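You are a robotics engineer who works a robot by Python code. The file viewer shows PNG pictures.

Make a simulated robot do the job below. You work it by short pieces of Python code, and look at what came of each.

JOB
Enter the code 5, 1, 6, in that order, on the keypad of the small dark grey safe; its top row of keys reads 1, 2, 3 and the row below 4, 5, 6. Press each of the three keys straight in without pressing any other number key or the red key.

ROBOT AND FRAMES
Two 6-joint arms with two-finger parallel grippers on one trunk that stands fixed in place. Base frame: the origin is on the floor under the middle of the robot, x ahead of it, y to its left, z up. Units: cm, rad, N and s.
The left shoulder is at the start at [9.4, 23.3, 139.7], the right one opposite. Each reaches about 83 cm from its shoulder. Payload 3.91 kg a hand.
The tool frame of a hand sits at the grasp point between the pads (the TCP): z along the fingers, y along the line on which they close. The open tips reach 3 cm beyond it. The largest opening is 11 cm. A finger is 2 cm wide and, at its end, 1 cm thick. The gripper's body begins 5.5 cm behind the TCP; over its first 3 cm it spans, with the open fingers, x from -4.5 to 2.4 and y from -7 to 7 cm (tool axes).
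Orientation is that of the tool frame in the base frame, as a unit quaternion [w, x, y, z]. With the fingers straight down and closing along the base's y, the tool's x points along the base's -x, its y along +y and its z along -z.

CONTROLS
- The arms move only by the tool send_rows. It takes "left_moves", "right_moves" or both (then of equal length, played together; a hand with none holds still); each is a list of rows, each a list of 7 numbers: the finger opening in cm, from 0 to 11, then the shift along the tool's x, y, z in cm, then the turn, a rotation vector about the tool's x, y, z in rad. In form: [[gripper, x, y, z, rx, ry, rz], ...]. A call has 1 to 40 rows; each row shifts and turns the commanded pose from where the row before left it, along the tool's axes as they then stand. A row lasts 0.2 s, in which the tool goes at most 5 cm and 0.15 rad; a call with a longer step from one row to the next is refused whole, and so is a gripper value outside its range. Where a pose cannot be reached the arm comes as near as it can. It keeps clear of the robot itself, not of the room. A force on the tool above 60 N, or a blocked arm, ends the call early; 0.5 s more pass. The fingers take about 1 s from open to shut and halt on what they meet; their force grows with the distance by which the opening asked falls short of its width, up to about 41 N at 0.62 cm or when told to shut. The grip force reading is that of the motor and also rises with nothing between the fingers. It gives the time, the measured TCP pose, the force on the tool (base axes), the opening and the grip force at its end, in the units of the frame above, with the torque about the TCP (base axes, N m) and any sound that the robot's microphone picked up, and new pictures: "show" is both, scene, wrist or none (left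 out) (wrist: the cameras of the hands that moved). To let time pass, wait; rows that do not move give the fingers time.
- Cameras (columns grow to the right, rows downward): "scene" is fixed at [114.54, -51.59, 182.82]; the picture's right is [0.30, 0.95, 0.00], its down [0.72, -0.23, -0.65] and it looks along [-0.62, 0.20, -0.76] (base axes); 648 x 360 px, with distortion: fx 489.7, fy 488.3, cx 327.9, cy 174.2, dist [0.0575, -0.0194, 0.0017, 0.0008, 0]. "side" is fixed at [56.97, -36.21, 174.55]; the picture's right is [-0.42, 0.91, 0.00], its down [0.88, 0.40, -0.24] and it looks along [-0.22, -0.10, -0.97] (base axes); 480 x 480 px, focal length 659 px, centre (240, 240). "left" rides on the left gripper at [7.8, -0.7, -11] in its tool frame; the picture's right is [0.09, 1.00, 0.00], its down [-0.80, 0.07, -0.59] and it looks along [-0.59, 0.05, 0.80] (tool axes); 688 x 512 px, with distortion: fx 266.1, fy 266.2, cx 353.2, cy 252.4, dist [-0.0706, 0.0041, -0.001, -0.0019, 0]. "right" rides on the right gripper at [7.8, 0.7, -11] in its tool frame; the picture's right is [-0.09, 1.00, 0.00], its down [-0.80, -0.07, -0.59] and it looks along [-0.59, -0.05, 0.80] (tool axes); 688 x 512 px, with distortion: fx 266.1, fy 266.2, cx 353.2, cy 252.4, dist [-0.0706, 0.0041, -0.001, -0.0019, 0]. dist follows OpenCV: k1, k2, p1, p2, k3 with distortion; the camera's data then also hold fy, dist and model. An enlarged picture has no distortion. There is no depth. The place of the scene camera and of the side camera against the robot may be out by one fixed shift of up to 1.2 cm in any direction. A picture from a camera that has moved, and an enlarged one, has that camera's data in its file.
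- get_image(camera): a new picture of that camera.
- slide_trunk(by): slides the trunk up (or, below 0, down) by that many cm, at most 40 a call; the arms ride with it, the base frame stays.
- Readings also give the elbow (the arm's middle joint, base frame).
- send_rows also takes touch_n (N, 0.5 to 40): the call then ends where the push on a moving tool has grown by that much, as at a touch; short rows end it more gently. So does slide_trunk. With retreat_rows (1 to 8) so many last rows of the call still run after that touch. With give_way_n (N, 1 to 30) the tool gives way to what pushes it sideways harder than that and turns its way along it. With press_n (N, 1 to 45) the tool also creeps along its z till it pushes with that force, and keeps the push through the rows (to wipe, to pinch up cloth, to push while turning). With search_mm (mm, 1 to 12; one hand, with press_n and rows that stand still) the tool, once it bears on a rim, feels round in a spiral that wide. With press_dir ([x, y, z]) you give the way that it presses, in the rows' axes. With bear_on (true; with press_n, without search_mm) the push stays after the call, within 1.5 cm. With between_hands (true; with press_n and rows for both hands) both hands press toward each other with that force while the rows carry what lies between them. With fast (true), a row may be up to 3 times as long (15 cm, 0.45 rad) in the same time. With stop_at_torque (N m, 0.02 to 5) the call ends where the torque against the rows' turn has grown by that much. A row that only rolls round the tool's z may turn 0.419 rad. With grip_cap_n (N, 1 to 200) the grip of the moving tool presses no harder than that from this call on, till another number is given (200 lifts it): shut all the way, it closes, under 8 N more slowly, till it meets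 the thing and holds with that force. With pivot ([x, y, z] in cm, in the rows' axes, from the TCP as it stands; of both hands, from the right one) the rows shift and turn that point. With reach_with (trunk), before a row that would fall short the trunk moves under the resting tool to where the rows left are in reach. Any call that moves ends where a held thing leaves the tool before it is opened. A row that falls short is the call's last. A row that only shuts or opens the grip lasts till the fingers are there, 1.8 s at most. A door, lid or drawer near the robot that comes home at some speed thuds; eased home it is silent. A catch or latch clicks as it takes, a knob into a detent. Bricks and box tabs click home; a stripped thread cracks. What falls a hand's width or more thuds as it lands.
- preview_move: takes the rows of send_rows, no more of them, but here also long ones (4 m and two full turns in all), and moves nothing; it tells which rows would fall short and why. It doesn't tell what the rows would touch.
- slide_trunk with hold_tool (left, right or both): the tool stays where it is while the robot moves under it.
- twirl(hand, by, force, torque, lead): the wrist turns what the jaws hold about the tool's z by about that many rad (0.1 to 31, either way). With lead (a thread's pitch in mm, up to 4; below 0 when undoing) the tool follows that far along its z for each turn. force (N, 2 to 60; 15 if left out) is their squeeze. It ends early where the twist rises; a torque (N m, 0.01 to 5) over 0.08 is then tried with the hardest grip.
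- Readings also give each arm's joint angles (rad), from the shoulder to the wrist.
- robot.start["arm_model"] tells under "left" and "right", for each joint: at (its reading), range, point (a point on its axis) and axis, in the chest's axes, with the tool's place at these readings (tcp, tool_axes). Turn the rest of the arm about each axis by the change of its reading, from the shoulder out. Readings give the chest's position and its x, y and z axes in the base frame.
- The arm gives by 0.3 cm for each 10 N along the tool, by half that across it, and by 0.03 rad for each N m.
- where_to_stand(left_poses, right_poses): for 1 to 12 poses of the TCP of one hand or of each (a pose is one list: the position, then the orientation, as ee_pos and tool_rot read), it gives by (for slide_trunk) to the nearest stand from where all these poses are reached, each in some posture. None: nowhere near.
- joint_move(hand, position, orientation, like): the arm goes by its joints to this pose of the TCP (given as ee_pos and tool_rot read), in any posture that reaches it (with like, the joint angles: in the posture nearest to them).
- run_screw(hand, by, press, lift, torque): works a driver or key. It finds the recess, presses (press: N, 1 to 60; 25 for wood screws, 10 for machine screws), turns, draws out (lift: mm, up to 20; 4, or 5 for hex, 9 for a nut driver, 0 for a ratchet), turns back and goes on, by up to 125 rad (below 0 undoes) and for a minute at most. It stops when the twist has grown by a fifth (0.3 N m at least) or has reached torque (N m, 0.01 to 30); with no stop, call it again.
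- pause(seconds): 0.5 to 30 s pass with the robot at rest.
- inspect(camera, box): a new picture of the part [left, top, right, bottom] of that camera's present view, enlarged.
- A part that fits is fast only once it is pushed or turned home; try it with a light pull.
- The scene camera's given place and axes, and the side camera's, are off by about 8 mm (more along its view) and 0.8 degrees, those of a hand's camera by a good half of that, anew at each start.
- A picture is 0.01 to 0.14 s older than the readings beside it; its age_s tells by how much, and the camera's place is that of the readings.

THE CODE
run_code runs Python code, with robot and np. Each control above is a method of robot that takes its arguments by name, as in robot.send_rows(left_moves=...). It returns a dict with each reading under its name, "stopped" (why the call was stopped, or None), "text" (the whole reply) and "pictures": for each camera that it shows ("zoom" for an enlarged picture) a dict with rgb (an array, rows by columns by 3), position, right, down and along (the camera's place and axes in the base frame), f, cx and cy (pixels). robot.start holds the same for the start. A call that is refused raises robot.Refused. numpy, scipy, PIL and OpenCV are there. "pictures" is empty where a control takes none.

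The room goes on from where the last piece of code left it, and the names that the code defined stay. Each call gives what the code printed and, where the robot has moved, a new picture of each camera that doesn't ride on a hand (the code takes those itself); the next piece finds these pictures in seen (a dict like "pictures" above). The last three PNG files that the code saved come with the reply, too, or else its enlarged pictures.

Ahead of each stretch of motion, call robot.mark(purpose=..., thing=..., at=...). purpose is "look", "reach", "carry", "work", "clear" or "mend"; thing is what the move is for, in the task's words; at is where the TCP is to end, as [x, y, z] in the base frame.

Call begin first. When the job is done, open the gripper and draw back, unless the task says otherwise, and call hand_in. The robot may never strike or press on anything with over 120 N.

Request:
begin()

```text
The code runs in /workdir/runs/start0.
time_s: 0.0
left_ee_pos: [59.92, -4.02, 102.42]
left_tool_rot: [0.0, 0.001, 1.0, 0.0]
left_force: [-0.2, -0.1, -0.1]
left_wrist_torque: [0.03, -0.01, 0.01]
left_finger_gap: 10.98
left_gripper_force: 0.0
left_joint angles: [0.897, -0.339, 0.0, 0.867, -0.133, -1.731, 0.433]
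left_elbow: [33.37, 8.45, 118.86]
right_ee_pos: [39.81, -44.81, 107.22]
right_tool_rot: [-0.001, 0.0, 1.0, 0.001]
right_force: [-0.1, 0.6, -0.1]
right_wrist_torque: [0.0, -0.01, 0.01]
right_finger_gap: 11.01
right_gripper_force: 0.0
right_joint angles: [0.084, 0.963, 0.0, 1.943, 1.021, -1.854, 0.337]
right_elbow: [12.47, -51.99, 119.56]
trunk travel left (down, up): [-88.6, 5.4]
chest position: [0.64, -0.37, 139.13]
chest axes: [[1.0, 0.0, -0.0038], [0.0, 1.0, 0.0025], [0.0038, -0.0025, 1.0]]
at 0 s; pictures: scene, side
```

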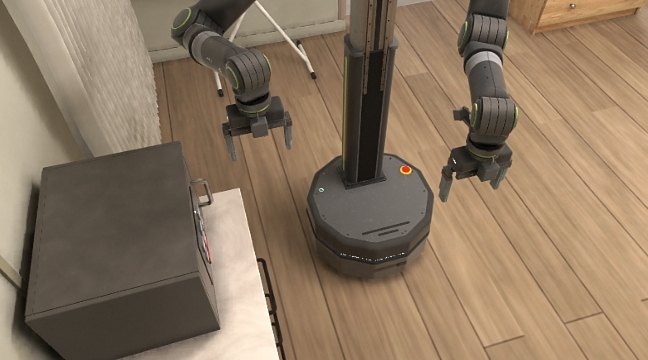

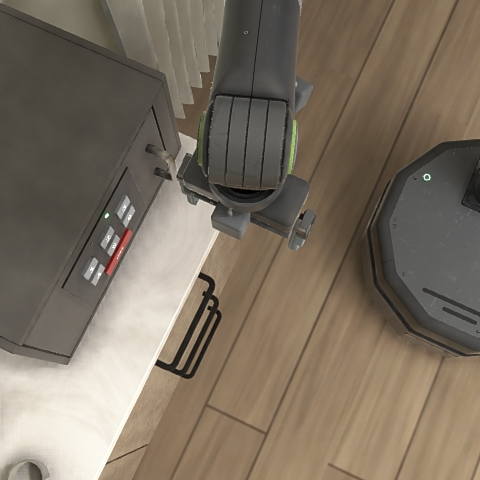

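```python
from PIL import Image
print(robot.start.keys())
for k,v in robot.start['pictures'].items():
    print(k, {a:b for a,b in v.items() if a!='rgb'})
print(robot.start['arm_model'])
z1=robot.inspect(camera='side', box=[50,170,170,310])
z2=robot.inspect(camera='scene', box=[160,170,250,290])
r=robot.get_image(camera='right')
l=robot.get_image(camera='left')
print(z1['text'],z2['text'])
Image.fromarray(z1['pictures']['zoom']['rgb']).save('z1.png')
Image.fromarray(z2['pictures']['zoom']['rgb']).save('z2.png')
Image.fromarray(np.hstack([l['pictures']['left']['rgb'],r['pictures']['right']['rgb']])).save('w.png')
```

```text
dict_keys(['stopped', 'text', 'time_s', 'left_ee_pos', 'left_tool_rot', 'left_force', 'left_wrist_torque', 'left_finger_gap', 'left_gripper_force', 'left_joint angles', 'left_elbow', 'right_ee_pos', 'right_tool_rot', 'right_force', 'right_wrist_torque', 'right_finger_gap', 'right_gripper_force', 'right_joint angles', 'right_elbow', 'trunk travel left (down, up)', 'chest position', 'chest axes', 'pictures', 'arm_model'])
scene {'position': array([114.54, -51.59, 182.82]), 'right': array([0.2993, 0.9542, 0.    ]), 'down': array([ 0.7239, -0.2271, -0.6515]), 'along': array([-0.6216,  0.195 , -0.7587]), 'f': 489.7, 'cx': 327.9, 'cy': 174.2, 'fy': 488.3, 'dist': array([ 0.0575, -0.0194,  0.0017,  0.0008,  0.    ]), 'model': 'radial', 'age_s': 0.109}
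right {'position': array([ 32.19, -44.09, 118.32]), 'right': array([8.630e-02, 9.962e-01, 9.000e-04]), 'down': array([ 0.8018, -0.07  ,  0.5936]), 'along': array([ 0.5915, -0.0505, -0.8048]), 'f': 266.1, 'cx': 353.2, 'cy': 252.4, 'fy': 266.2, 'dist': array([-0.0706,  0.0041, -0.001 , -0.0019,  0.    ]), 'model': 'radial', 'age_s': 0.1}
left {'position': array([ 51.97,  -4.79, 113.37]), 'right': array([-0.0877,  0.9962,  0.0013]), 'down': array([0.8003, 0.0696, 0.5955]), 'along': array([ 0.5932,  0.0532, -0.8033]), 'f': 266.1, 'cx': 353.2, 'cy': 252.4, 'fy': 266.2, 'dist': array([-0.0706,  0.0041, -0.001 , -0.0019,  0.    ]), 'model': 'radial', 'age_s': 0.087}
side {'position': array([ 56.97, -36.21, 174.55]), 'right': array([-0.4172,  0.9088,  0.    ]), 'down': array([ 0.8818,  0.4047, -0.2421]), 'along': array([-0.22  , -0.101 , -0.9703]), 'f': 659.4, 'cx': 240.0, 'cy': 240.0, 'age_s': 0.095}
{'left': {'at': [0.89675, -0.33947, 0.0, 0.86743, -0.13247, -1.73084, 0.43232], 'range': [[-1.15192, 2.96706], [-0.40143, 2.56563], [0.0, 0.0], [0.03491, 2.51327], [-2.86234, 2.86234], [-2.00713, 2.00713], [-3.00197, 3.00197]], 'point': [[7.47, 16.85, 0.01], [8.82, 23.69, 0.62], [15.66, 19.37, -6.06], [32.88, 8.89, -20.14], [41.38, 4.69, -20.54], [59.03, -3.44, -17.23], [59.07, -3.47, -22.73]], 'axis': [[0.0009, -0.9695, -0.245], [0.6213, -0.1914, 0.7598], [0.0, 0.0, 0.0], [-0.4348, -0.8909, 0.1311], [-0.8955, 0.4123, -0.1677], [-0.4184, -0.9083, 0.0009], [-0.0073, 0.0043, 1.0]], 'slides': [False, False, False, False, False, False, False], 'tcp': [59.17, -3.53, -36.23], 'tool_axes': [[-1.0, -0.0006, -0.0073], [-0.0006, 1.0, -0.0043], [0.0073, -0.0043, -1.0]]}, 'right': {'at': [0.0836, 0.96377, 0.0, 1.94238, 1.02084, -1.85424, 0.33615], 'range': [[-1.15192, 2.96706], [-0.40143, 2.56563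], [0.0, 0.0], [0.03491, 2.51327], [-2.86234, 2.86234], [-2.00713, 2.00713], [-3.00197, 3.00197]], 'point': [[7.47, -16.15, 0.09], [7.61, -23.15, 0.11], [8.3, -31.78, -5.83], [11.89, -51.88, -19.51], [21.13, -50.45, -17.87], [38.96, -44.17, -12.26], [39.0, -44.2, -17.76]], 'axis': [[-0.001, -0.9683, 0.2498], [-0.9962, -0.0209, -0.0847], [0.0, 0.0, 0.0], [-0.0578, -0.5689, 0.8203], [0.9045, 0.318, 0.2843], [0.3301, -0.9439, 0.0058], [0.0064, -0.0039, -1.0]], 'slides': [False, False, False, False, False, False, False], 'tcp': [39.08, -44.25, -31.26], 'tool_axes': [[-1.0, -0.0003, -0.0064], [-0.0002, 1.0, -0.0039], [0.0064, -0.0039, -1.0]]}}
3.43 times; it has an f, cx and cy of its own 3.00 times; it has an f, cx and cy of its own
at 0 s; pictures: z1.png, z2.png, w.png
```

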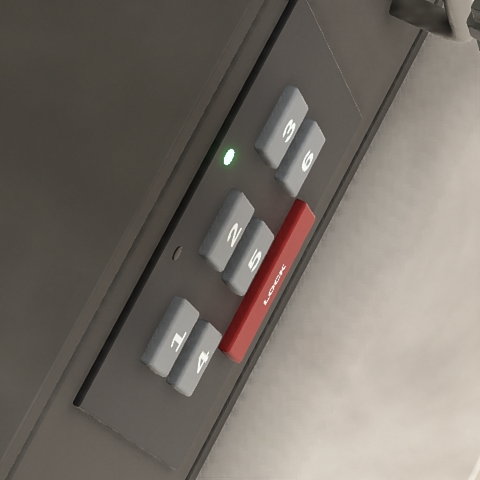

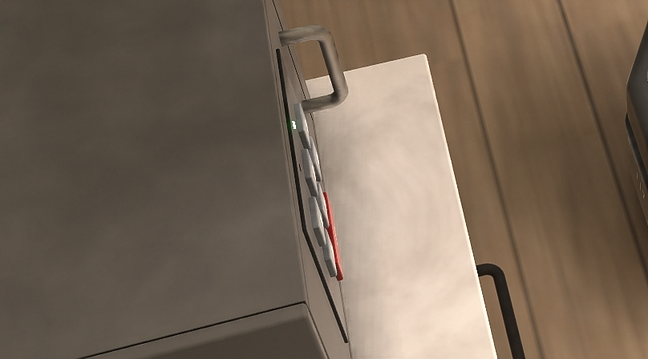

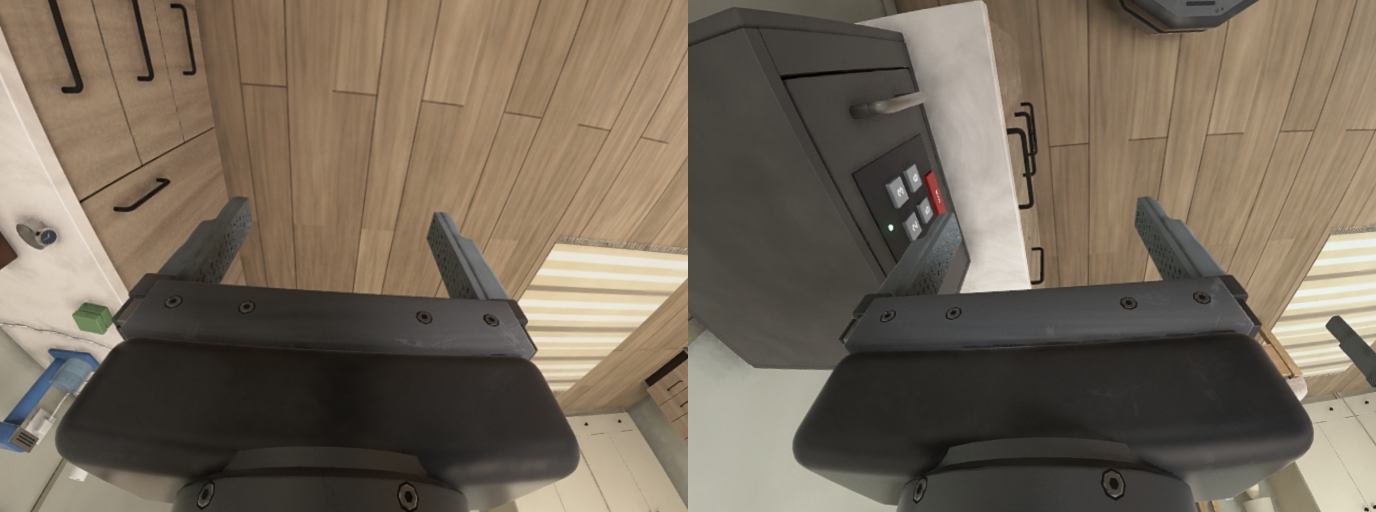

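```python
import cv2
zr=robot.inspect(camera='right', box=[160,130,280,250])['pictures']['zoom']
zs=z1['pictures']['zoom']; zc=z2['pictures']['zoom']
zc2=robot.inspect(camera='scene', box=[170,195,240,275])['pictures']['zoom']
for p in (zr,zs,zc,zc2): print(p['rgb'].shape,{a:b for a,b in p.items() if a!='rgb'})
def save(p,name,s=2):
    im=Image.fromarray(p['rgb']); im.resize((im.width*s,im.height*s),Image.LANCZOS).save(name)
save(zr,'a.png');save(zs,'b.png');save(zc2,'c.png')
```

```text
(510, 688, 3) {'position': array([ 32.19, -44.09, 118.32]), 'right': array([8.630e-02, 9.962e-01, 9.000e-04]), 'down': array([ 0.8018, -0.07  ,  0.5936]), 'along': array([ 0.5915, -0.0505, -0.8048]), 'f': 1072.2, 'cx': 901.2, 'cy': 518.7, 'age_s': 0.1}
(480, 480, 3) {'position': array([ 56.97, -36.21, 174.55]), 'right': array([-0.4172,  0.9088,  0.    ]), 'down': array([ 0.8818,  0.4047, -0.2421]), 'along': array([-0.22  , -0.101 , -0.9703]), 'f': 2260.8, 'cx': 685.7, 'cy': 240.0, 'age_s': 0.095}
(359, 648, 3) {'position': array([114.54, -51.59, 182.82]), 'right': array([0.2993, 0.9542, 0.    ]), 'down': array([ 0.7239, -0.2271, -0.6515]), 'along': array([-0.6216,  0.195 , -0.7587]), 'f': 1468.3, 'cx': 690.5, 'cy': 12.8, 'age_s': 0.109}
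(359, 648, 3) {'position': array([114.54, -51.59, 182.82]), 'right': array([0.2993, 0.9542, 0.    ]), 'down': array([ 0.7239, -0.2271, -0.6515]), 'along': array([-0.6216,  0.195 , -0.7587]), 'f': 2203.3, 'cx': 874.2, 'cy': -93.2, 'age_s': 0.109}
at 0 s; pictures: a.png, b.png, c.png
```

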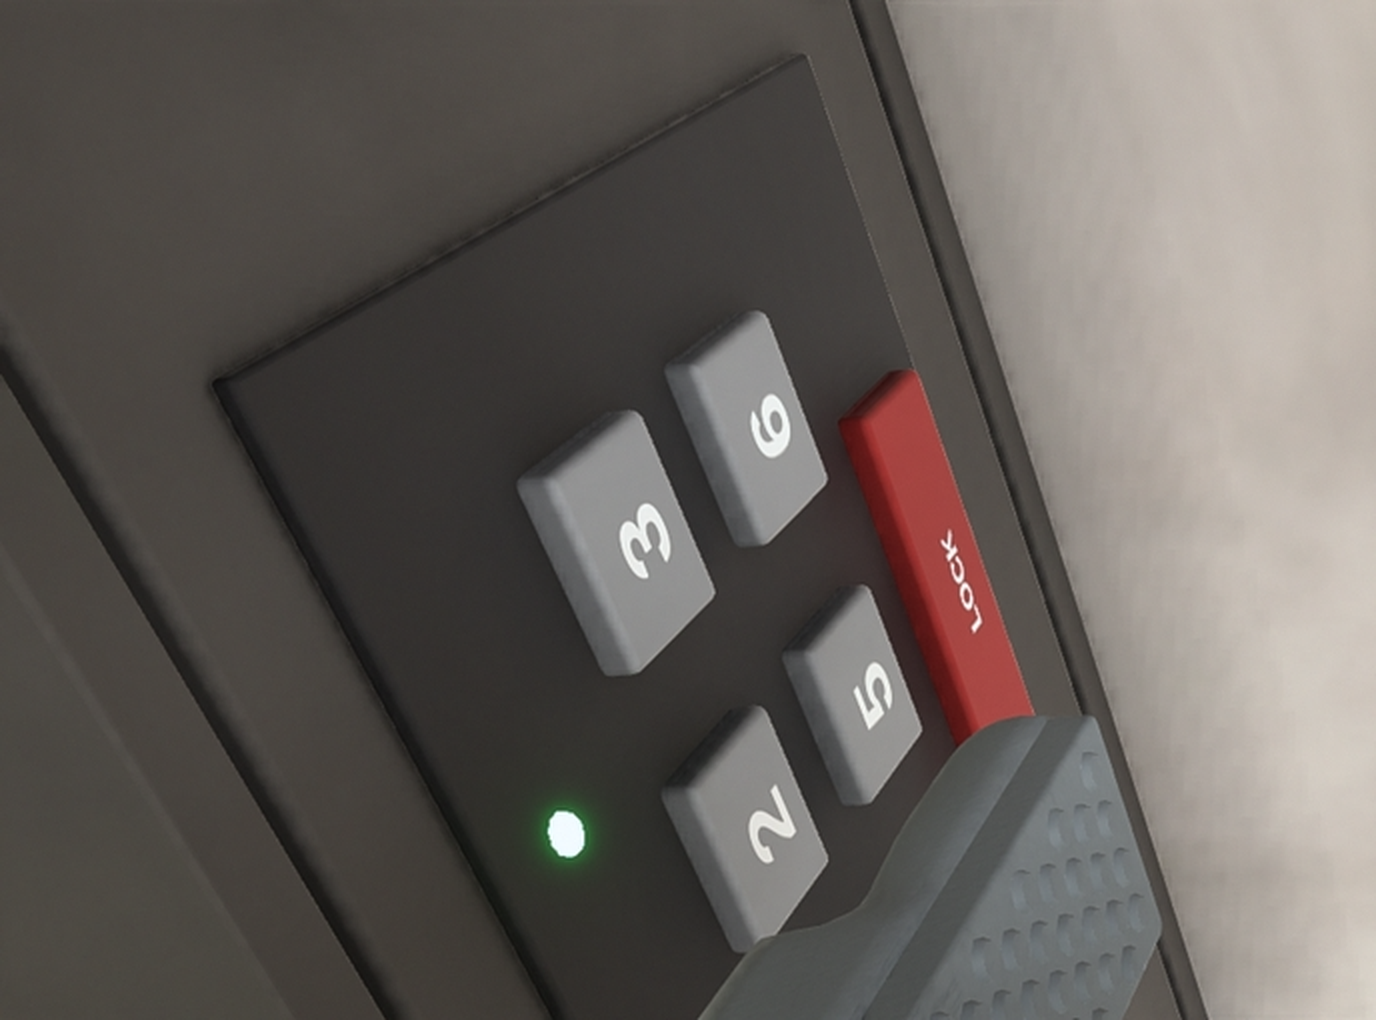

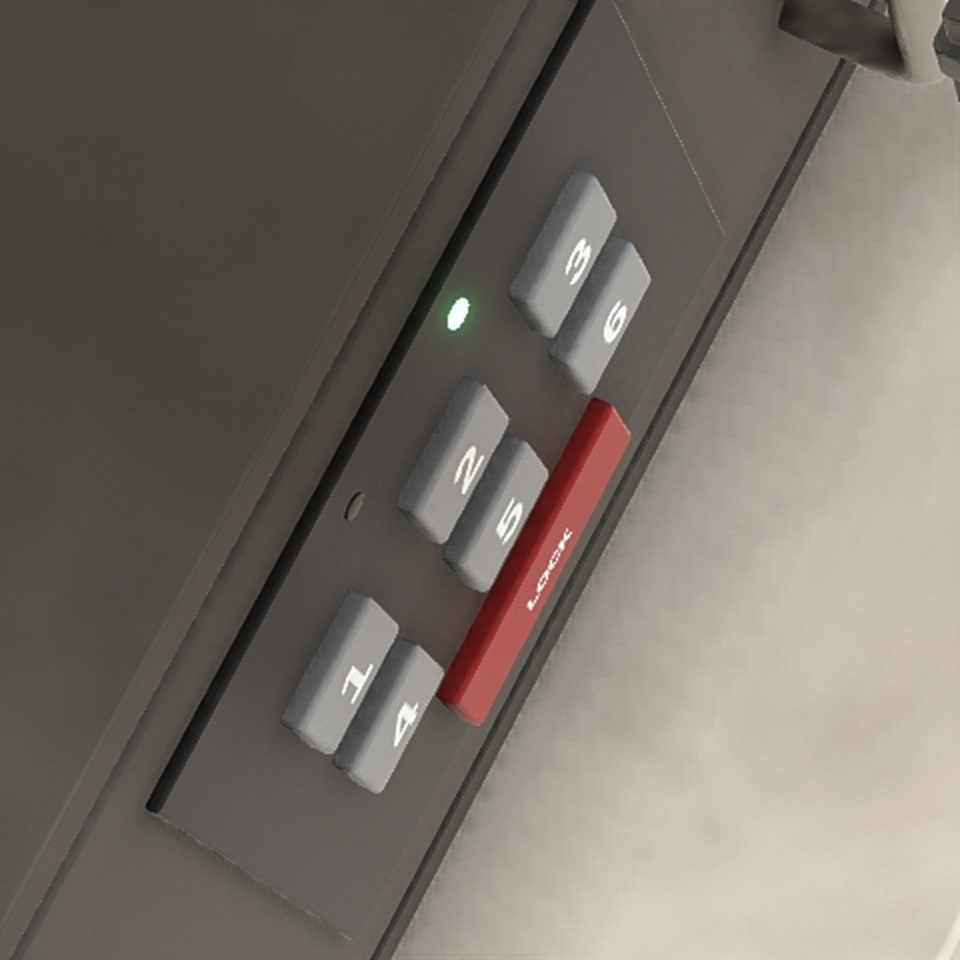

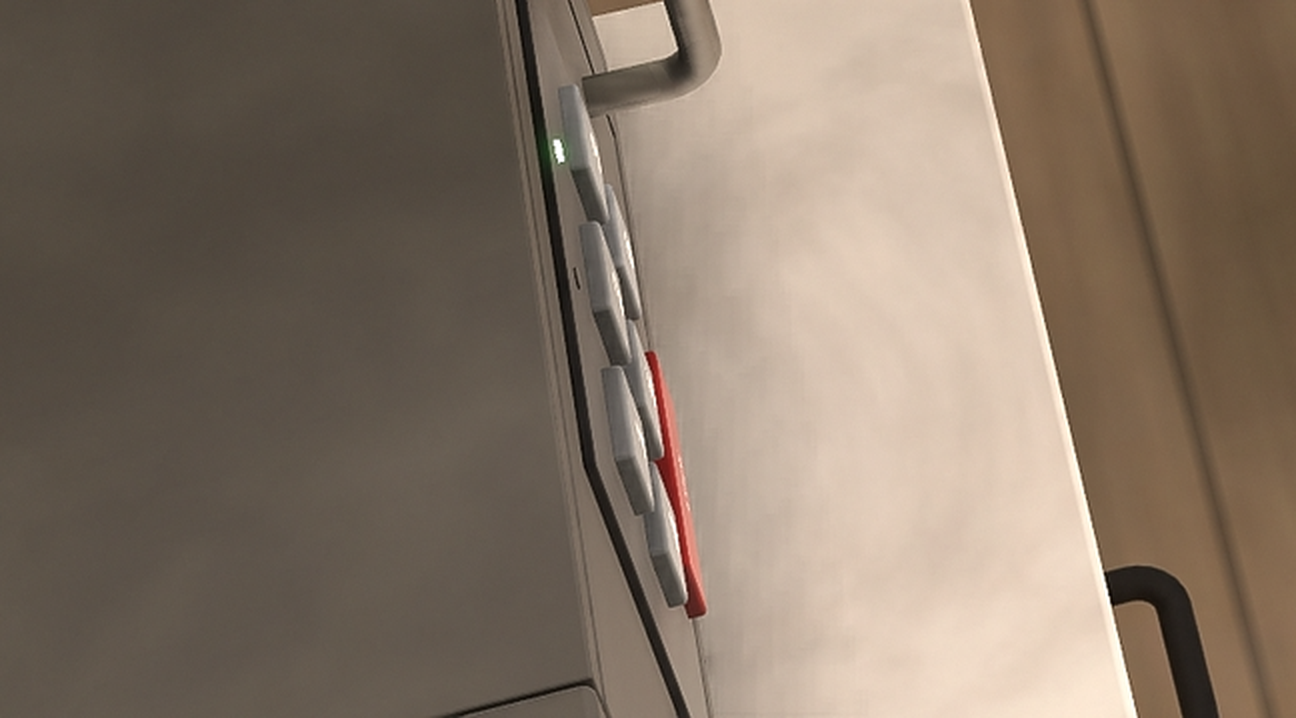

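```python
np.set_printoptions(precision=3,suppress=True)
def ray(p,u,v):
    if 'dist' in p:
        K=np.array([[p['f'],0,p['cx']],[0,p.get('fy',p['f']),p['cy']],[0,0,1]])
        x,y=cv2.undistortPoints(np.array([[[u,v]]],float),K,np.array(p['dist']))[0,0]
    else:
        x=(u-p['cx'])/p['f'];y=(v-p['cy'])/p['f']
    d=p['along']+x*p['right']+y*p['down']
    return np.array(p['position']),d/np.linalg.norm(d)
def tri(*rs):
    A=np.zeros((3,3));b=np.zeros(3)
    for o,d in rs:
        M=np.eye(3)-np.outer(d,d);A+=M;b+=M@o
    X=np.linalg.solve(A,b)
    return X,[round(float(np.linalg.norm(np.cross(X-o,d))),2) for o,d in rs]
R_={'3':(646,540),'6':(770,426),'2':(773,825),'5':(874,696),'led':(566,833),'lock':(961,580),'ptr':(222,385),'pbr':(808,56)}
S_={'3':(579,262),'6':(615,323),'2':(469,469),'5':(510,523),'led':(458,313),'lock':(550,568),'1':(356,683),'4':(405,724),'pbr':(724,233),'ptl':(158,810),'pbl':(350,938)}
C_={'led':(558,151),'ptl':(594,464),'3':(594,155),'2':(617,295),'1':(640,443),'6':(627,252),'5':(649,388),'lock':(684,483)}
P={}
for k in S_:
    rs=[ray(zs,S_[k][0]/2,S_[k][1]/2)]
    if k in R_:
        a=tri(rs[0],ray(zr,R_[k][0]/2,R_[k][1]/2)); print(k,'side+right',a); P[k]=a[0]
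    if k in C_:
        print(k,'side+scene',tri(rs[0],ray(zc2,C_[k][0]/2,C_[k][1]/2)))
    if k in C_ and k in R_:
        print(k,'right+scene',tri(ray(zr,R_[k][0]/2,R_[k][1]/2),ray(zc2,C_[k][0]/2,C_[k][1]/2)))
```

```text
3 side+right (array([ 41.294, -59.291,  94.015]), [0.46, 0.46])
3 side+scene (array([ 40.464, -60.368,  90.084]), [0.5, 0.5])
3 right+scene (array([ 42.22 , -59.854,  92.059]), [0.14, 0.14])
6 side+right (array([ 41.319, -59.218,  90.248]), [0.42, 0.42])
6 side+scene (array([ 40.449, -60.376,  85.678]), [0.52, 0.52])
6 right+scene (array([ 42.277, -59.863,  87.853]), [0.17, 0.17])
2 side+right (array([ 45.56 , -59.461,  93.601]), [0.42, 0.42])
2 side+scene (array([ 45.039, -60.412,  90.049]), [0.49, 0.49])
2 right+scene (array([ 46.604, -59.904,  91.899]), [0.13, 0.13])
5 side+right (array([ 45.611, -59.386,  89.835]), [0.38, 0.38])
5 side+scene (array([ 45.078, -60.395,  85.808]), [0.48, 0.48])
5 right+scene (array([ 46.677, -59.902,  87.813]), [0.14, 0.14])
led side+right (array([ 43.625, -59.966,  96.89 ]), [0.48, 0.48])
led side+scene (array([ 43.012, -60.877,  93.786]), [0.5, 0.5])
led right+scene (array([ 44.552, -60.354,  95.46 ]), [0.12, 0.12])
lock side+right (array([ 45.556, -59.311,  85.92 ]), [0.38, 0.38])
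lock side+scene (array([ 44.978, -60.418,  81.055]), [0.56, 0.56])
lock right+scene (array([ 46.731, -59.886,  83.367]), [0.19, 0.19])
1 side+scene (array([ 49.652, -60.462,  90.032]), [0.47, 0.47])
pbr side+right (array([ 37.716, -59.418,  85.072]), [0.49, 0.49])
ptl side+scene (array([ 53.605, -61.058,  95.323]), [0.44, 0.44])
at 0 s; pictures: none, as the robot has not moved
```

```python
from scipy.spatial.transform import Rotation as Rot
sp=robot.start['pictures']
def q2R(q): return Rot.from_quat([q[1],q[2],q[3],q[0]]).as_matrix()
def R2q(R):
    q=Rot.from_matrix(R).as_quat(); return [float(q[3]),float(q[0]),float(q[1]),float(q[2])]
def onz(r,z): o,d=r; return o+d*(z-o[2])/d[2]
rp=r['pictures']['right']
print('counter corner',tri(ray(zc,425,54),ray(rp,986-688,2)))
print('safe top corner near',tri(ray(sp['scene'],180,141),ray(sp['side'],163,74)), tri(ray(sp['scene'],180,141),ray(rp,737-688,8)))
print('safe top corner far',onz(ray(sp['scene'],197,271),104), onz(ray(sp['scene'],180,141),104))
print('side plate top edge', onz(ray(zs,158/2,810/2),97), onz(ray(zs,592/2,0),97))
print('right plate top edge', onz(ray(zr,226/2,386/2),97), onz(ray(zr,560/2,1018/2),97))
for name,Rm in {'cam -x':np.array([[-1,0,0],[0,0,-1],[0,-1,0]]).T,'cam up':np.array([[0,0,1],[-1,0,0],[0,-1,0]]).T}.items():
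    print(name,np.linalg.det(Rm))
    poses=[[x,y,z]+R2q(Rm) for x,z in((46,88.5),(50.5,92.5),(41.7,88.5)) for y in(-58,-50)]
    print(robot.where_to_stand(right_poses=poses)['text'])
```

```text
counter corner (array([ 25.363, -49.663,  77.224]), [0.27, 0.27])
safe top corner near (array([ 24.582, -61.226,  98.841]), [0.71, 0.71]) (array([ 27.157, -60.353, 100.673]), [0.06, 0.06])
safe top corner far [ 64.893 -60.765 104.   ] [ 30.622 -60.034 104.   ]
side plate top edge [ 53.541 -60.963  97.   ] [ 37.127 -60.89   97.   ]
right plate top edge [ 38.343 -60.561  97.   ] [ 46.24 -60.58  97.  ]
cam -x 1.0
by: -20.0
cam up 1.0
by: -20.0
at 0 s; pictures: scene, side
```

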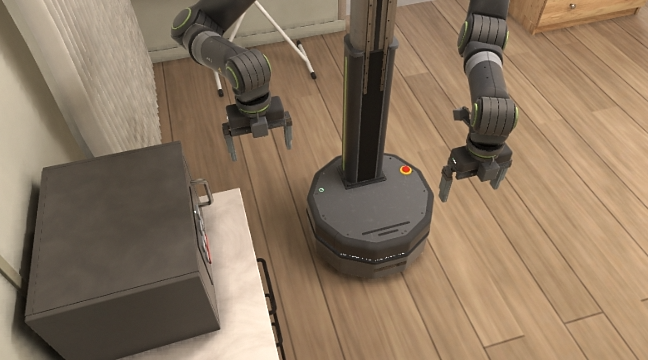

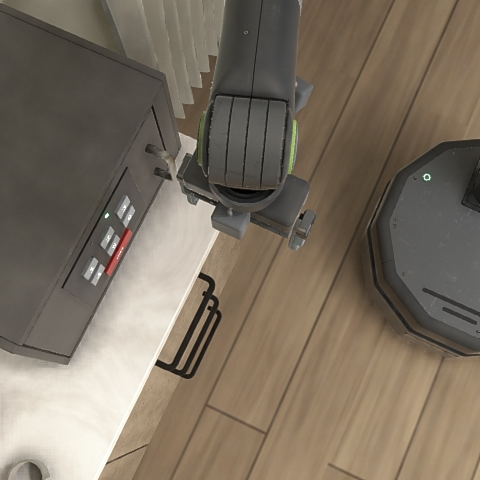

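```python
from scipy.optimize import least_squares
am=robot.start['arm_model']['right']
ch0=np.array(robot.start['chest position']); CA=np.array(robot.start['chest axes']).T
def fk(q,dz=0):
    T=np.eye(4); pts=[]
    for i in range(7):
        p=np.array(am['point'][i]);a=np.array(am['axis'][i])
        pts.append((T@np.r_[p,1])[:3])
        Ri=Rot.from_rotvec(a*(q[i]-am['at'][i])).as_matrix()
        Ti=np.eye(4);Ti[:3,:3]=Ri;Ti[:3,3]=p-Ri@p
        T=T@Ti
    tcp=(T@np.r_[am['tcp'],1])[:3]; Rt=T[:3,:3]@np.array(am['tool_axes']).T
    c=ch0+[0,0,dz]
    return CA@tcp+c, CA@Rt, np.array([CA@p+c for p in pts])
idx=[0,1,3,4,5,6]
lo=np.array([am['range'][i][0] for i in idx]);hi=np.array([am['range'][i][1] for i in idx])
def full(x): q=np.zeros(7);q[idx]=x;return q
def ik(p,Rm,q0,dz=0):
    def f(x):
        t,Rt,_=fk(full(x),dz)
        return np.r_[t-p,20*Rot.from_matrix(Rt@Rm.T).as_rotvec()]
    s=least_squares(f,np.clip(np.array(q0)[idx],lo+1e-4,hi-1e-4),bounds=(lo,hi))
    return full(s.x),np.linalg.norm(s.fun)
RA=np.array([[-1,0,0],[0,0,-1],[0,-1,0.]]).T; RB=np.array([[0,0,1],[-1,0,0],[0,-1,0.]]).T
rng=np.random.default_rng(0)
for dz in(-10,-15,-20,-25,-30):
  for nm,Rm in(('A',RA),('B',RB)):
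    sols=[]
    for t in range(25):
        q,e=ik(np.array([46,-56.7,88.5]),Rm,full(rng.uniform(lo,hi)),dz)
        if e<0.05 and not any(np.abs(q-s).max()<0.05 for s in sols): sols.append(q)
    for q in sols: print(dz,nm,q,'elbow',fk(q,dz)[2][3])
```

```text
-10 A [ 0.234  0.323  0.     1.073  1.877  1.473 -2.895] elbow [ 18.543 -34.262  97.374]
-10 A [ 0.234  0.323  0.     1.074 -1.264 -1.473  0.246] elbow [ 18.539 -34.269  97.375]
-10 B [ 0.234  0.323  0.     1.073 -1.264 -1.473 -1.324] elbow [ 18.538 -34.267  97.374]
-10 B [0.234 0.323 0.    1.073 1.877 1.473 1.817] elbow [ 18.542 -34.26   97.373]
-15 A [ 0.199  0.36   0.     1.288 -1.216 -1.521  0.072] elbow [ 17.29  -35.562  92.472]
-15 B [0.199 0.359 0.    1.287 1.925 1.521 1.643] elbow [ 17.291 -35.552  92.469]
-15 B [ 0.199  0.359  0.     1.287 -1.216 -1.521 -1.498] elbow [ 17.288 -35.56   92.471]
-20 A [ 0.191  0.404  0.     1.459 -1.169 -1.574 -0.082] elbow [ 16.951 -37.017  87.971]
-20 B [0.191 0.403 0.    1.459 1.973 1.574 1.489] elbow [ 16.951 -37.007  87.966]
-20 B [ 0.19   0.404  0.     1.459 -1.169 -1.574 -1.652] elbow [ 16.947 -37.014  87.969]
-25 A [ 0.203  0.456  0.     1.6   -1.121 -1.633 -0.224] elbow [ 17.331 -38.654  83.838]
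-25 A [0.203 0.456 0.    1.6   2.02  1.634 2.918] elbow [ 17.334 -38.645  83.835]
-25 B [0.203 0.456 0.    1.6   2.02  1.634 1.347] elbow [ 17.33  -38.643  83.833]
-25 B [ 0.203  0.456  0.     1.6   -1.121 -1.633 -1.794] elbow [ 17.326 -38.651  83.836]
-30 A [ 0.235  0.516  0.     1.716 -1.073 -1.698 -0.355] elbow [ 18.312 -40.448  80.111]
-30 A [0.235 0.516 0.    1.716 2.069 1.699 2.786] elbow [ 18.316 -40.439  80.107]
-30 B [ 0.235  0.516  0.     1.716 -1.073 -1.698 -1.926] elbow [ 18.306 -40.445  80.108]
-30 B [0.235 0.516 0.    1.716 2.068 1.699 1.216] elbow [ 18.31  -40.437  80.104]
at 0 s; pictures: none, as the robot has not moved
```

```python
def rows_from(poses,p0,R0,g):
    rows=[];p=np.array(p0,float);Rc=R0
    for pn,Rn in poses:
        rows.append([float(g)]+[float(v) for v in Rc.T@(pn-p)]+[float(v) for v in Rot.from_matrix(Rc.T@Rn).as_rotvec()])
        p=pn;Rc=Rn
    return rows
def ease(n,k=3):
    w=np.array([min(1,(i+1)/(k+0.0),(n-i)/(k+0.0)) for i in range(n)]);return np.cumsum(w)/w.sum()
def path(p0,R0,p1,R1,n,k=3):
    rv=Rot.from_matrix(R0.T@R1).as_rotvec()
    return [(np.array(p0)+(np.array(p1)-p0)*s,R0@Rot.from_rotvec(rv*s).as_matrix()) for s in ease(n,k)]
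goal=np.array([46.1,-51.5,88.5])
robot.mark(purpose='reach',thing='key 5 of the safe keypad',at=goal.tolist())
st=robot.slide_trunk(by=-18)
print(st['text'])
p0=np.array(st['right_ee_pos']);R0=q2R(st['right_tool_rot'])
ps=path(p0,R0,goal,RA,13)
q=np.array(st['right_joint angles'])
for p,Rm in ps:
    q,e=ik(p,Rm,q,st['chest position'][2]-ch0[2]);print(q,round(e,3),fk(q,-18)[2][3])
rows=rows_from(ps,p0,R0,0)
print(robot.preview_move(right_moves=rows)['text'])
```

```text
time_s: 2.7
left_ee_pos: [59.92, -3.97, 84.39]
left_tool_rot: [0.0, 0.001, 1.0, 0.001]
left_force: [0.4, -1.5, 0.0]
left_wrist_torque: [0.01, 0.02, -0.01]
left_finger_gap: 10.98
left_gripper_force: 0.0
left_joint angles: [0.899, -0.339, 0.0, 0.867, -0.131, -1.735, 0.433]
left_elbow: [33.51, 8.57, 101.03]
right_ee_pos: [39.87, -44.84, 89.44]
right_tool_rot: [-0.001, -0.001, 1.0, 0.001]
right_force: [-0.1, -0.6, 0.2]
right_wrist_torque: [0.01, 0.0, 0.05]
right_finger_gap: 11.01
right_gripper_force: 0.1
right_joint angles: [0.087, 0.965, 0.0, 1.941, 1.025, -1.857, 0.337]
right_elbow: [12.43, -51.98, 101.3]
trunk travel left (down, up): [-70.6, 23.4]
chest position: [0.57, -0.36, 121.04]
chest axes: [[1.0, 0.0, -0.0036], [0.0, 1.0, 0.0024], [0.0036, -0.0024, 1.0]]
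[ 0.104  0.936  0.     1.932  0.955 -1.894  0.313] 0.0 [ 13.085 -51.62  100.76 ]
[ 0.126  0.881  0.     1.946  0.812 -1.968  0.283] 0.0 [ 13.875 -50.388  99.345]
[ 0.131  0.819  0.     1.965  0.612 -2.007  0.219] 0.703 [ 14.164 -48.953  97.758]
[ 0.124  0.75   0.     1.972  0.388 -2.007  0.127] 1.623 [ 14.121 -47.254  96.027]
[ 0.133  0.633  0.     1.958  0.076 -2.007 -0.014] 1.929 [ 14.616 -44.098  93.49 ]
[ 0.159  0.513  0.     1.92  -0.243 -2.007 -0.157] 1.224 [ 15.711 -40.502  91.395]
[ 0.185  0.443  0.     1.873 -0.46  -1.997 -0.242] 0.0 [ 16.699 -38.269  90.475]
[ 0.18   0.38   0.     1.817 -0.662 -1.9   -0.276] 0.0 [ 16.611 -36.258  89.564]
[ 0.176  0.331  0.     1.747 -0.841 -1.801 -0.271] 0.0 [ 16.503 -34.666  88.941]
[ 0.175  0.296  0.     1.663 -1.004 -1.71  -0.23 ] 0.0 [ 16.481 -33.52   88.563]
[ 0.18   0.275  0.     1.566 -1.158 -1.637 -0.162] 0.0 [ 16.636 -32.805  88.389]
[ 0.186  0.268  0.     1.494 -1.257 -1.601 -0.105] 0.0 [ 16.873 -32.542  88.376]
[ 0.191  0.266  0.     1.455 -1.305 -1.588 -0.073] 0.0 [ 17.039 -32.468  88.398]
right hand would fall short: row 3, 4, 5, 6, 7, 8, 9, 10, 11, 12 (row 3: joint 5 at its end (1 is at the shoulder); short by 0.4 cm and 0.07 rad; another posture of the arm reaches the last pose; with reach_with the robot looks for a place from which the rows are in reach)
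at 3 s; pictures: scene, side
```

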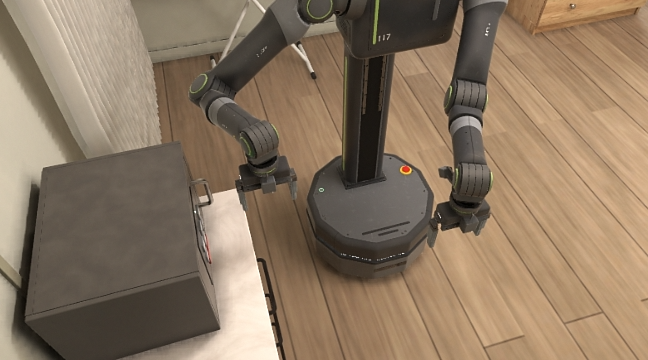

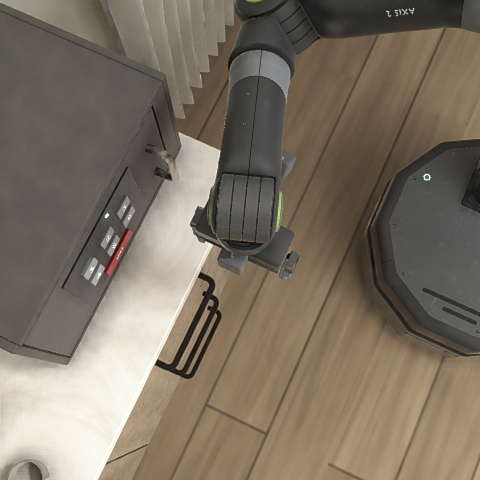

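```python
dz=st['chest position'][2]-ch0[2]
q0=np.array(st['right_joint angles'])
def bowed(a,n=15):
    rv=Rot.from_matrix(R0.T@RA).as_rotvec(); out=[]
    for s in ease(n):
        b=np.sin(np.pi*s**0.75)
        Rm=Rot.from_rotvec([0,-a*b,0]).as_matrix()@R0@Rot.from_rotvec(rv*s).as_matrix()
        p=p0+(goal-p0)*s+np.array([10*a*b,0,0])
        out.append((p,Rm))
    return out
for a in(0.2,):
    ps=bowed(a);q=q0
    for p,Rm in ps:
        q,e=ik(p,Rm,q,dz);print(q,round(e,3),p,p+3*Rm[:,2])
    rows=rows_from(ps,p0,R0,0)
    print(np.linalg.norm(np.array(rows)[:,4:],axis=1))
    print(robot.preview_move(right_moves=rows)['text'])
```

```text
[ 0.09   0.95   0.     1.941  0.96  -1.842  0.32 ] 0.0 [ 40.43  -45.011  89.416] [ 40.544 -45.126  86.42 ]
[ 0.096  0.912  0.     1.966  0.834 -1.853  0.31 ] 0.0 [ 41.235 -45.352  89.368] [ 41.493 -45.708  86.4  ]
[ 0.109  0.84   0.     1.989  0.635 -1.889  0.276] 0.0 [ 42.223 -45.865  89.295] [ 42.624 -46.578  86.409]
[ 0.124  0.759  0.     1.997  0.423 -1.926  0.216] 0.0 [ 43.039 -46.377  89.223] [ 43.518 -47.436  86.458]
[ 0.139  0.675  0.     1.99   0.203 -1.948  0.138] 0.0 [ 43.713 -46.889  89.151] [ 44.219 -48.28   86.541]
[ 0.152  0.592  0.     1.969 -0.016 -1.947  0.053] 0.0 [ 44.265 -47.402  89.078] [ 44.753 -49.103  86.656]
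[ 0.162  0.516  0.     1.934 -0.226 -1.924 -0.026] 0.0 [ 44.71  -47.914  89.006] [ 45.147 -49.901  86.801]
[ 0.171  0.448  0.     1.888 -0.421 -1.882 -0.088] 0.0 [ 45.064 -48.426  88.934] [ 45.426 -50.67   86.976]
[ 0.177  0.392  0.     1.832 -0.599 -1.829 -0.129] 0.0 [ 45.341 -48.938  88.862] [ 45.618 -51.406  87.178]
[ 0.181  0.347  0.     1.768 -0.761 -1.773 -0.15 ] 0.0 [ 45.557 -49.451  88.789] [ 45.747 -52.106  87.406]
[ 0.184  0.312  0.     1.697 -0.91  -1.717 -0.152] 0.0 [ 45.727 -49.963  88.717] [ 45.839 -52.768  87.658]
[ 0.187  0.288  0.     1.621 -1.049 -1.666 -0.139] 0.0 [ 45.865 -50.475  88.645] [ 45.916 -53.388  87.928]
[ 0.188  0.273  0.     1.54  -1.18  -1.623 -0.112] 0.0 [ 45.985 -50.988  88.572] [ 45.998 -53.966  88.21 ]
[ 0.19   0.268  0.     1.484 -1.264 -1.598 -0.087] 0.0 [ 46.061 -51.329  88.524] [ 46.063 -54.327  88.403]
[ 0.191  0.266  0.     1.455 -1.305 -1.588 -0.073] 0.0 [ 46.1 -51.5  88.5] [ 46.1 -54.5  88.5]
[0.057 0.094 0.131 0.126 0.123 0.121 0.121 0.122 0.123 0.124 0.125 0.126
 0.126 0.084 0.042]
every row is in reach
at 3 s; pictures: scene, side
```

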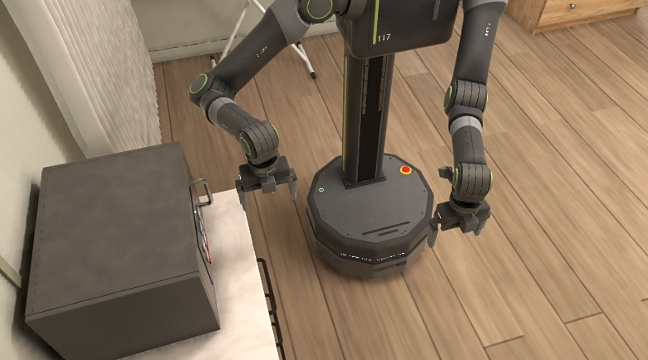

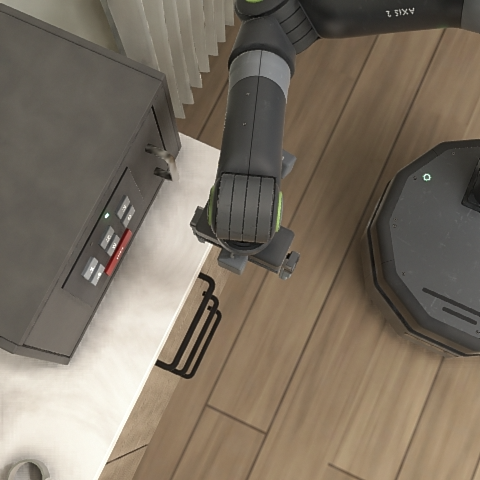

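```python
r2=robot.get_image(camera='right')['pictures']['right']
zr2=robot.inspect(camera='right', box=[90,250,210,370])['pictures']['zoom']
robot.mark(purpose='reach',thing='key 5 of the safe keypad',at=goal.tolist())
st=robot.send_rows(right_moves=rows,show='wrist')
print(st['text'])
r3=st['pictures']['right']
save(r2,'a.png',1);save(zr2,'b.png');save(r3,'c.png')
```

```text
time_s: 6.9
left_ee_pos: [59.86, -3.99, 84.3]
left_tool_rot: [-0.001, 0.001, 1.0, 0.001]
left_force: [-0.3, -0.7, -0.1]
left_wrist_torque: [0.01, 0.01, 0.01]
left_finger_gap: 10.98
left_gripper_force: 0.1
left_joint angles: [0.899, -0.34, 0.0, 0.864, -0.133, -1.731, 0.435]
left_elbow: [33.56, 8.63, 100.63]
right_ee_pos: [45.94, -51.43, 88.46]
right_tool_rot: [0.0, -0.001, 0.709, -0.705]
right_force: [0.8, -0.9, -0.8]
right_wrist_torque: [0.0, 0.0, 0.02]
right_finger_gap: 0.01
right_gripper_force: 27.7
right_joint angles: [0.18, 0.262, 0.0, 1.48, -1.307, -1.59, -0.082]
right_elbow: [16.43, -32.48, 88.0]
right joints allow a turn about the tool's z of: [2.967, -2.793]
trunk travel left (down, up): [-70.6, 23.4]
chest position: [0.48, -0.24, 121.05]
chest axes: [[1.0, 0.0, -0.0041], [0.0, 1.0, 0.0017], [0.0041, -0.0017, 1.0]]
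at 7 s; pictures: scene, side, a.png, b.png, c.png
```

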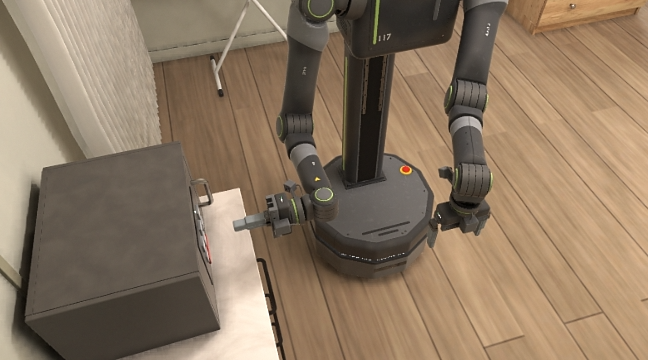

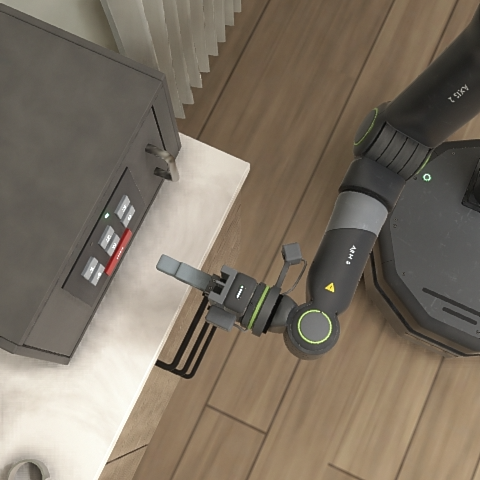

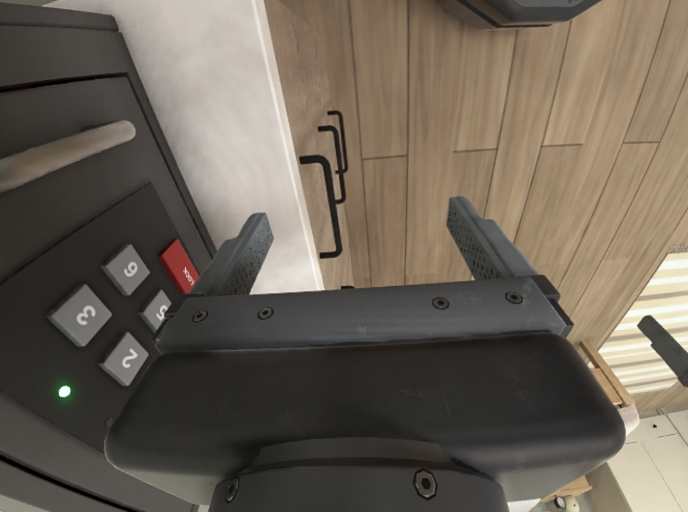

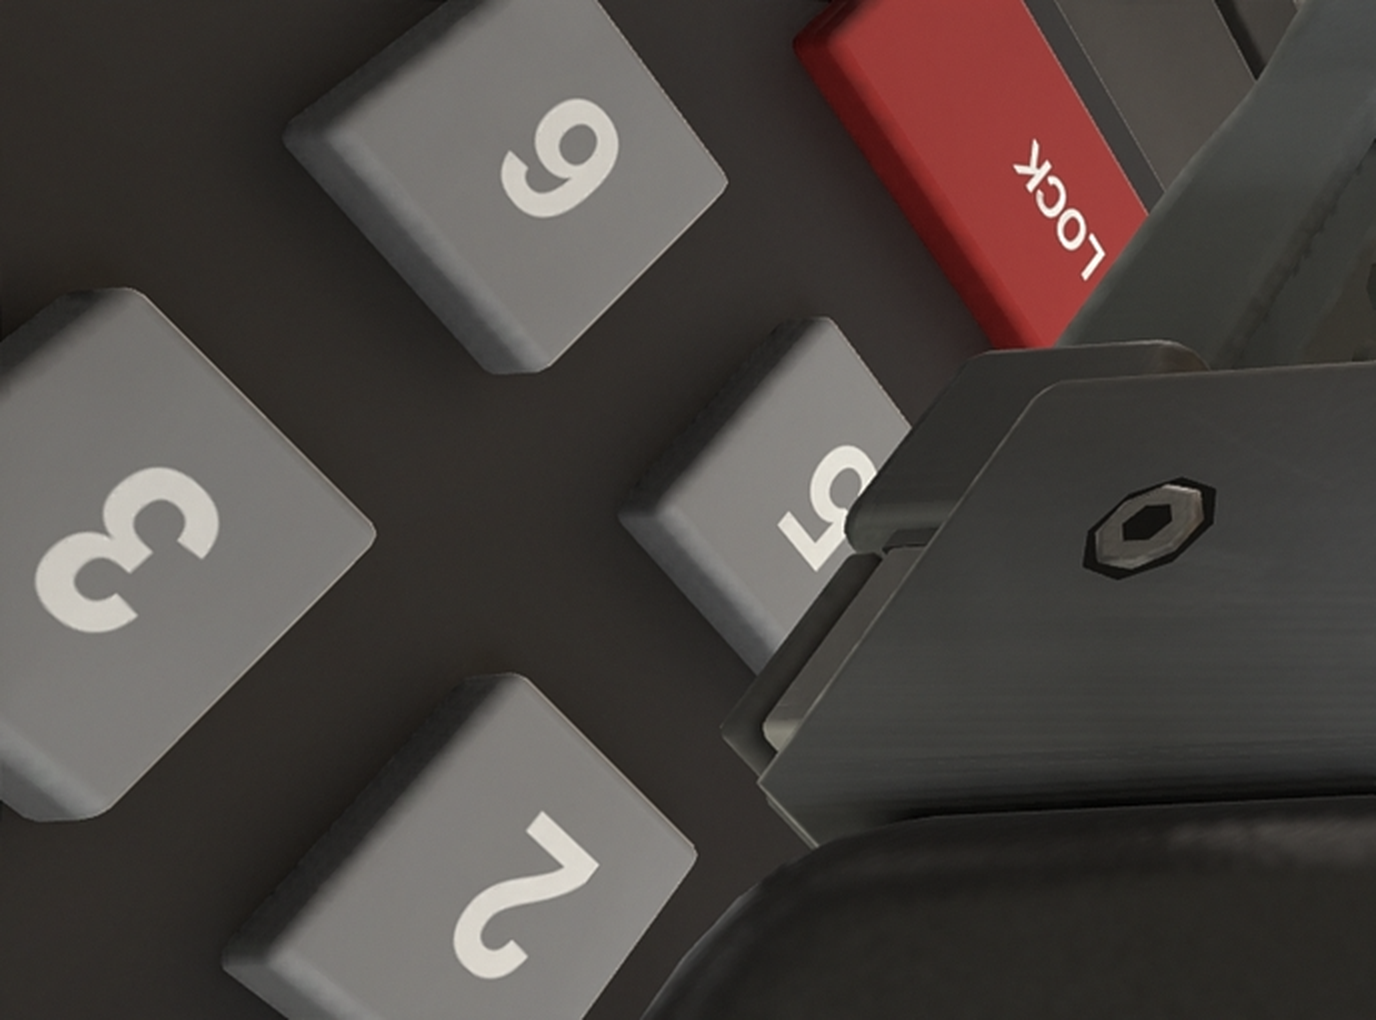

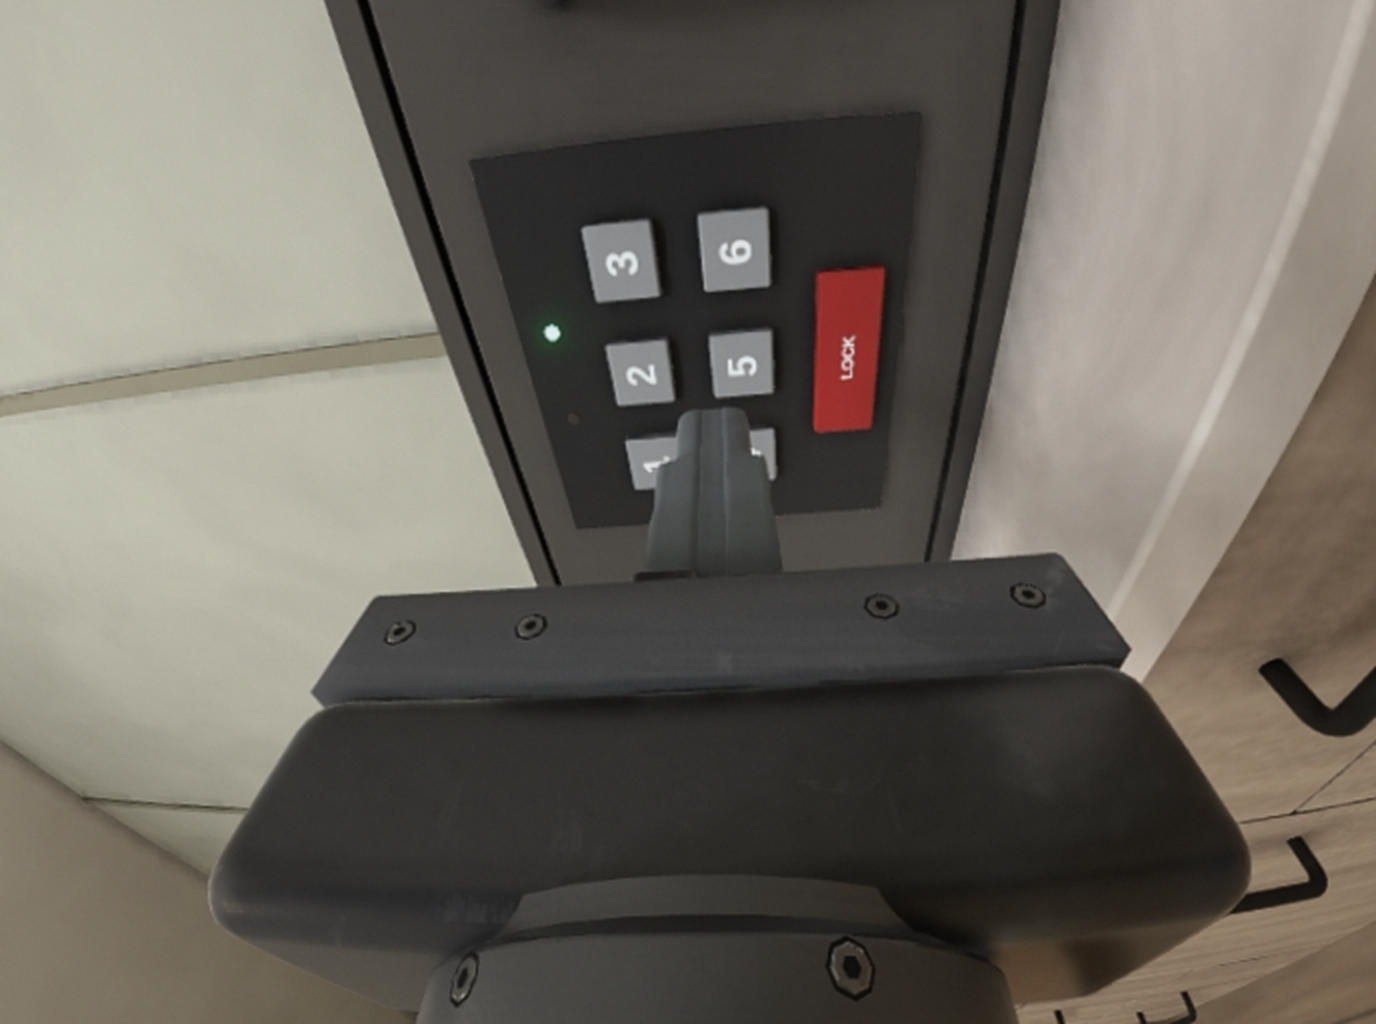

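```python
zr3=robot.inspect(camera='right', box=[250,90,470,260])['pictures']['zoom']
zs3=robot.inspect(camera='side', box=[70,180,200,310])['pictures']['zoom']
zc3=robot.inspect(camera='scene', box=[170,195,280,275])['pictures']['zoom']
save(zr3,'a.png');save(zs3,'b.png');save(zc3,'c.png')
def proj(p,X):
    d=np.array(X)-p['position'];z=d@p['along']
    return np.array([p['cx']+p['f']*(d@p['right'])/z,p['cy']+p['f']*(d@p['down'])/z])
pc=np.array(st['right_ee_pos']);Rc=q2R(st['right_tool_rot'])
for t in([1,0,3],[1,-1,3],[1,1,3],[-1,-1,3],[-1,1,3],[0,0,3]):
    print(t,[2*proj(z,pc+Rc@t) for z in(zr3,zs3,zc3)])
```

```text
[1, 0, 3] [array([632.411, 694.299]), array([616.959, 601.617]), array([661.785, 266.036])]
[1, -1, 3] [array([533.575, 702.167]), array([609.525, 589.786]), array([655.526, 243.924])]
[1, 1, 3] [array([731.952, 686.374]), array([624.23, 613.19]), array([667.962, 287.856])]
[-1, -1, 3] [array([557.635, 869.288]), array([559.505, 689.764]), array([668.998, 305.407])]
[-1, 1, 3] [array([741.936, 855.736]), array([575.379, 711.094]), array([681.389, 348.997])]
[0, 0, 3] [array([641.262, 781.536]), array([592.306, 650.959]), array([668.474, 296.525])]
at 7 s; pictures: a.png, b.png, c.png
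```

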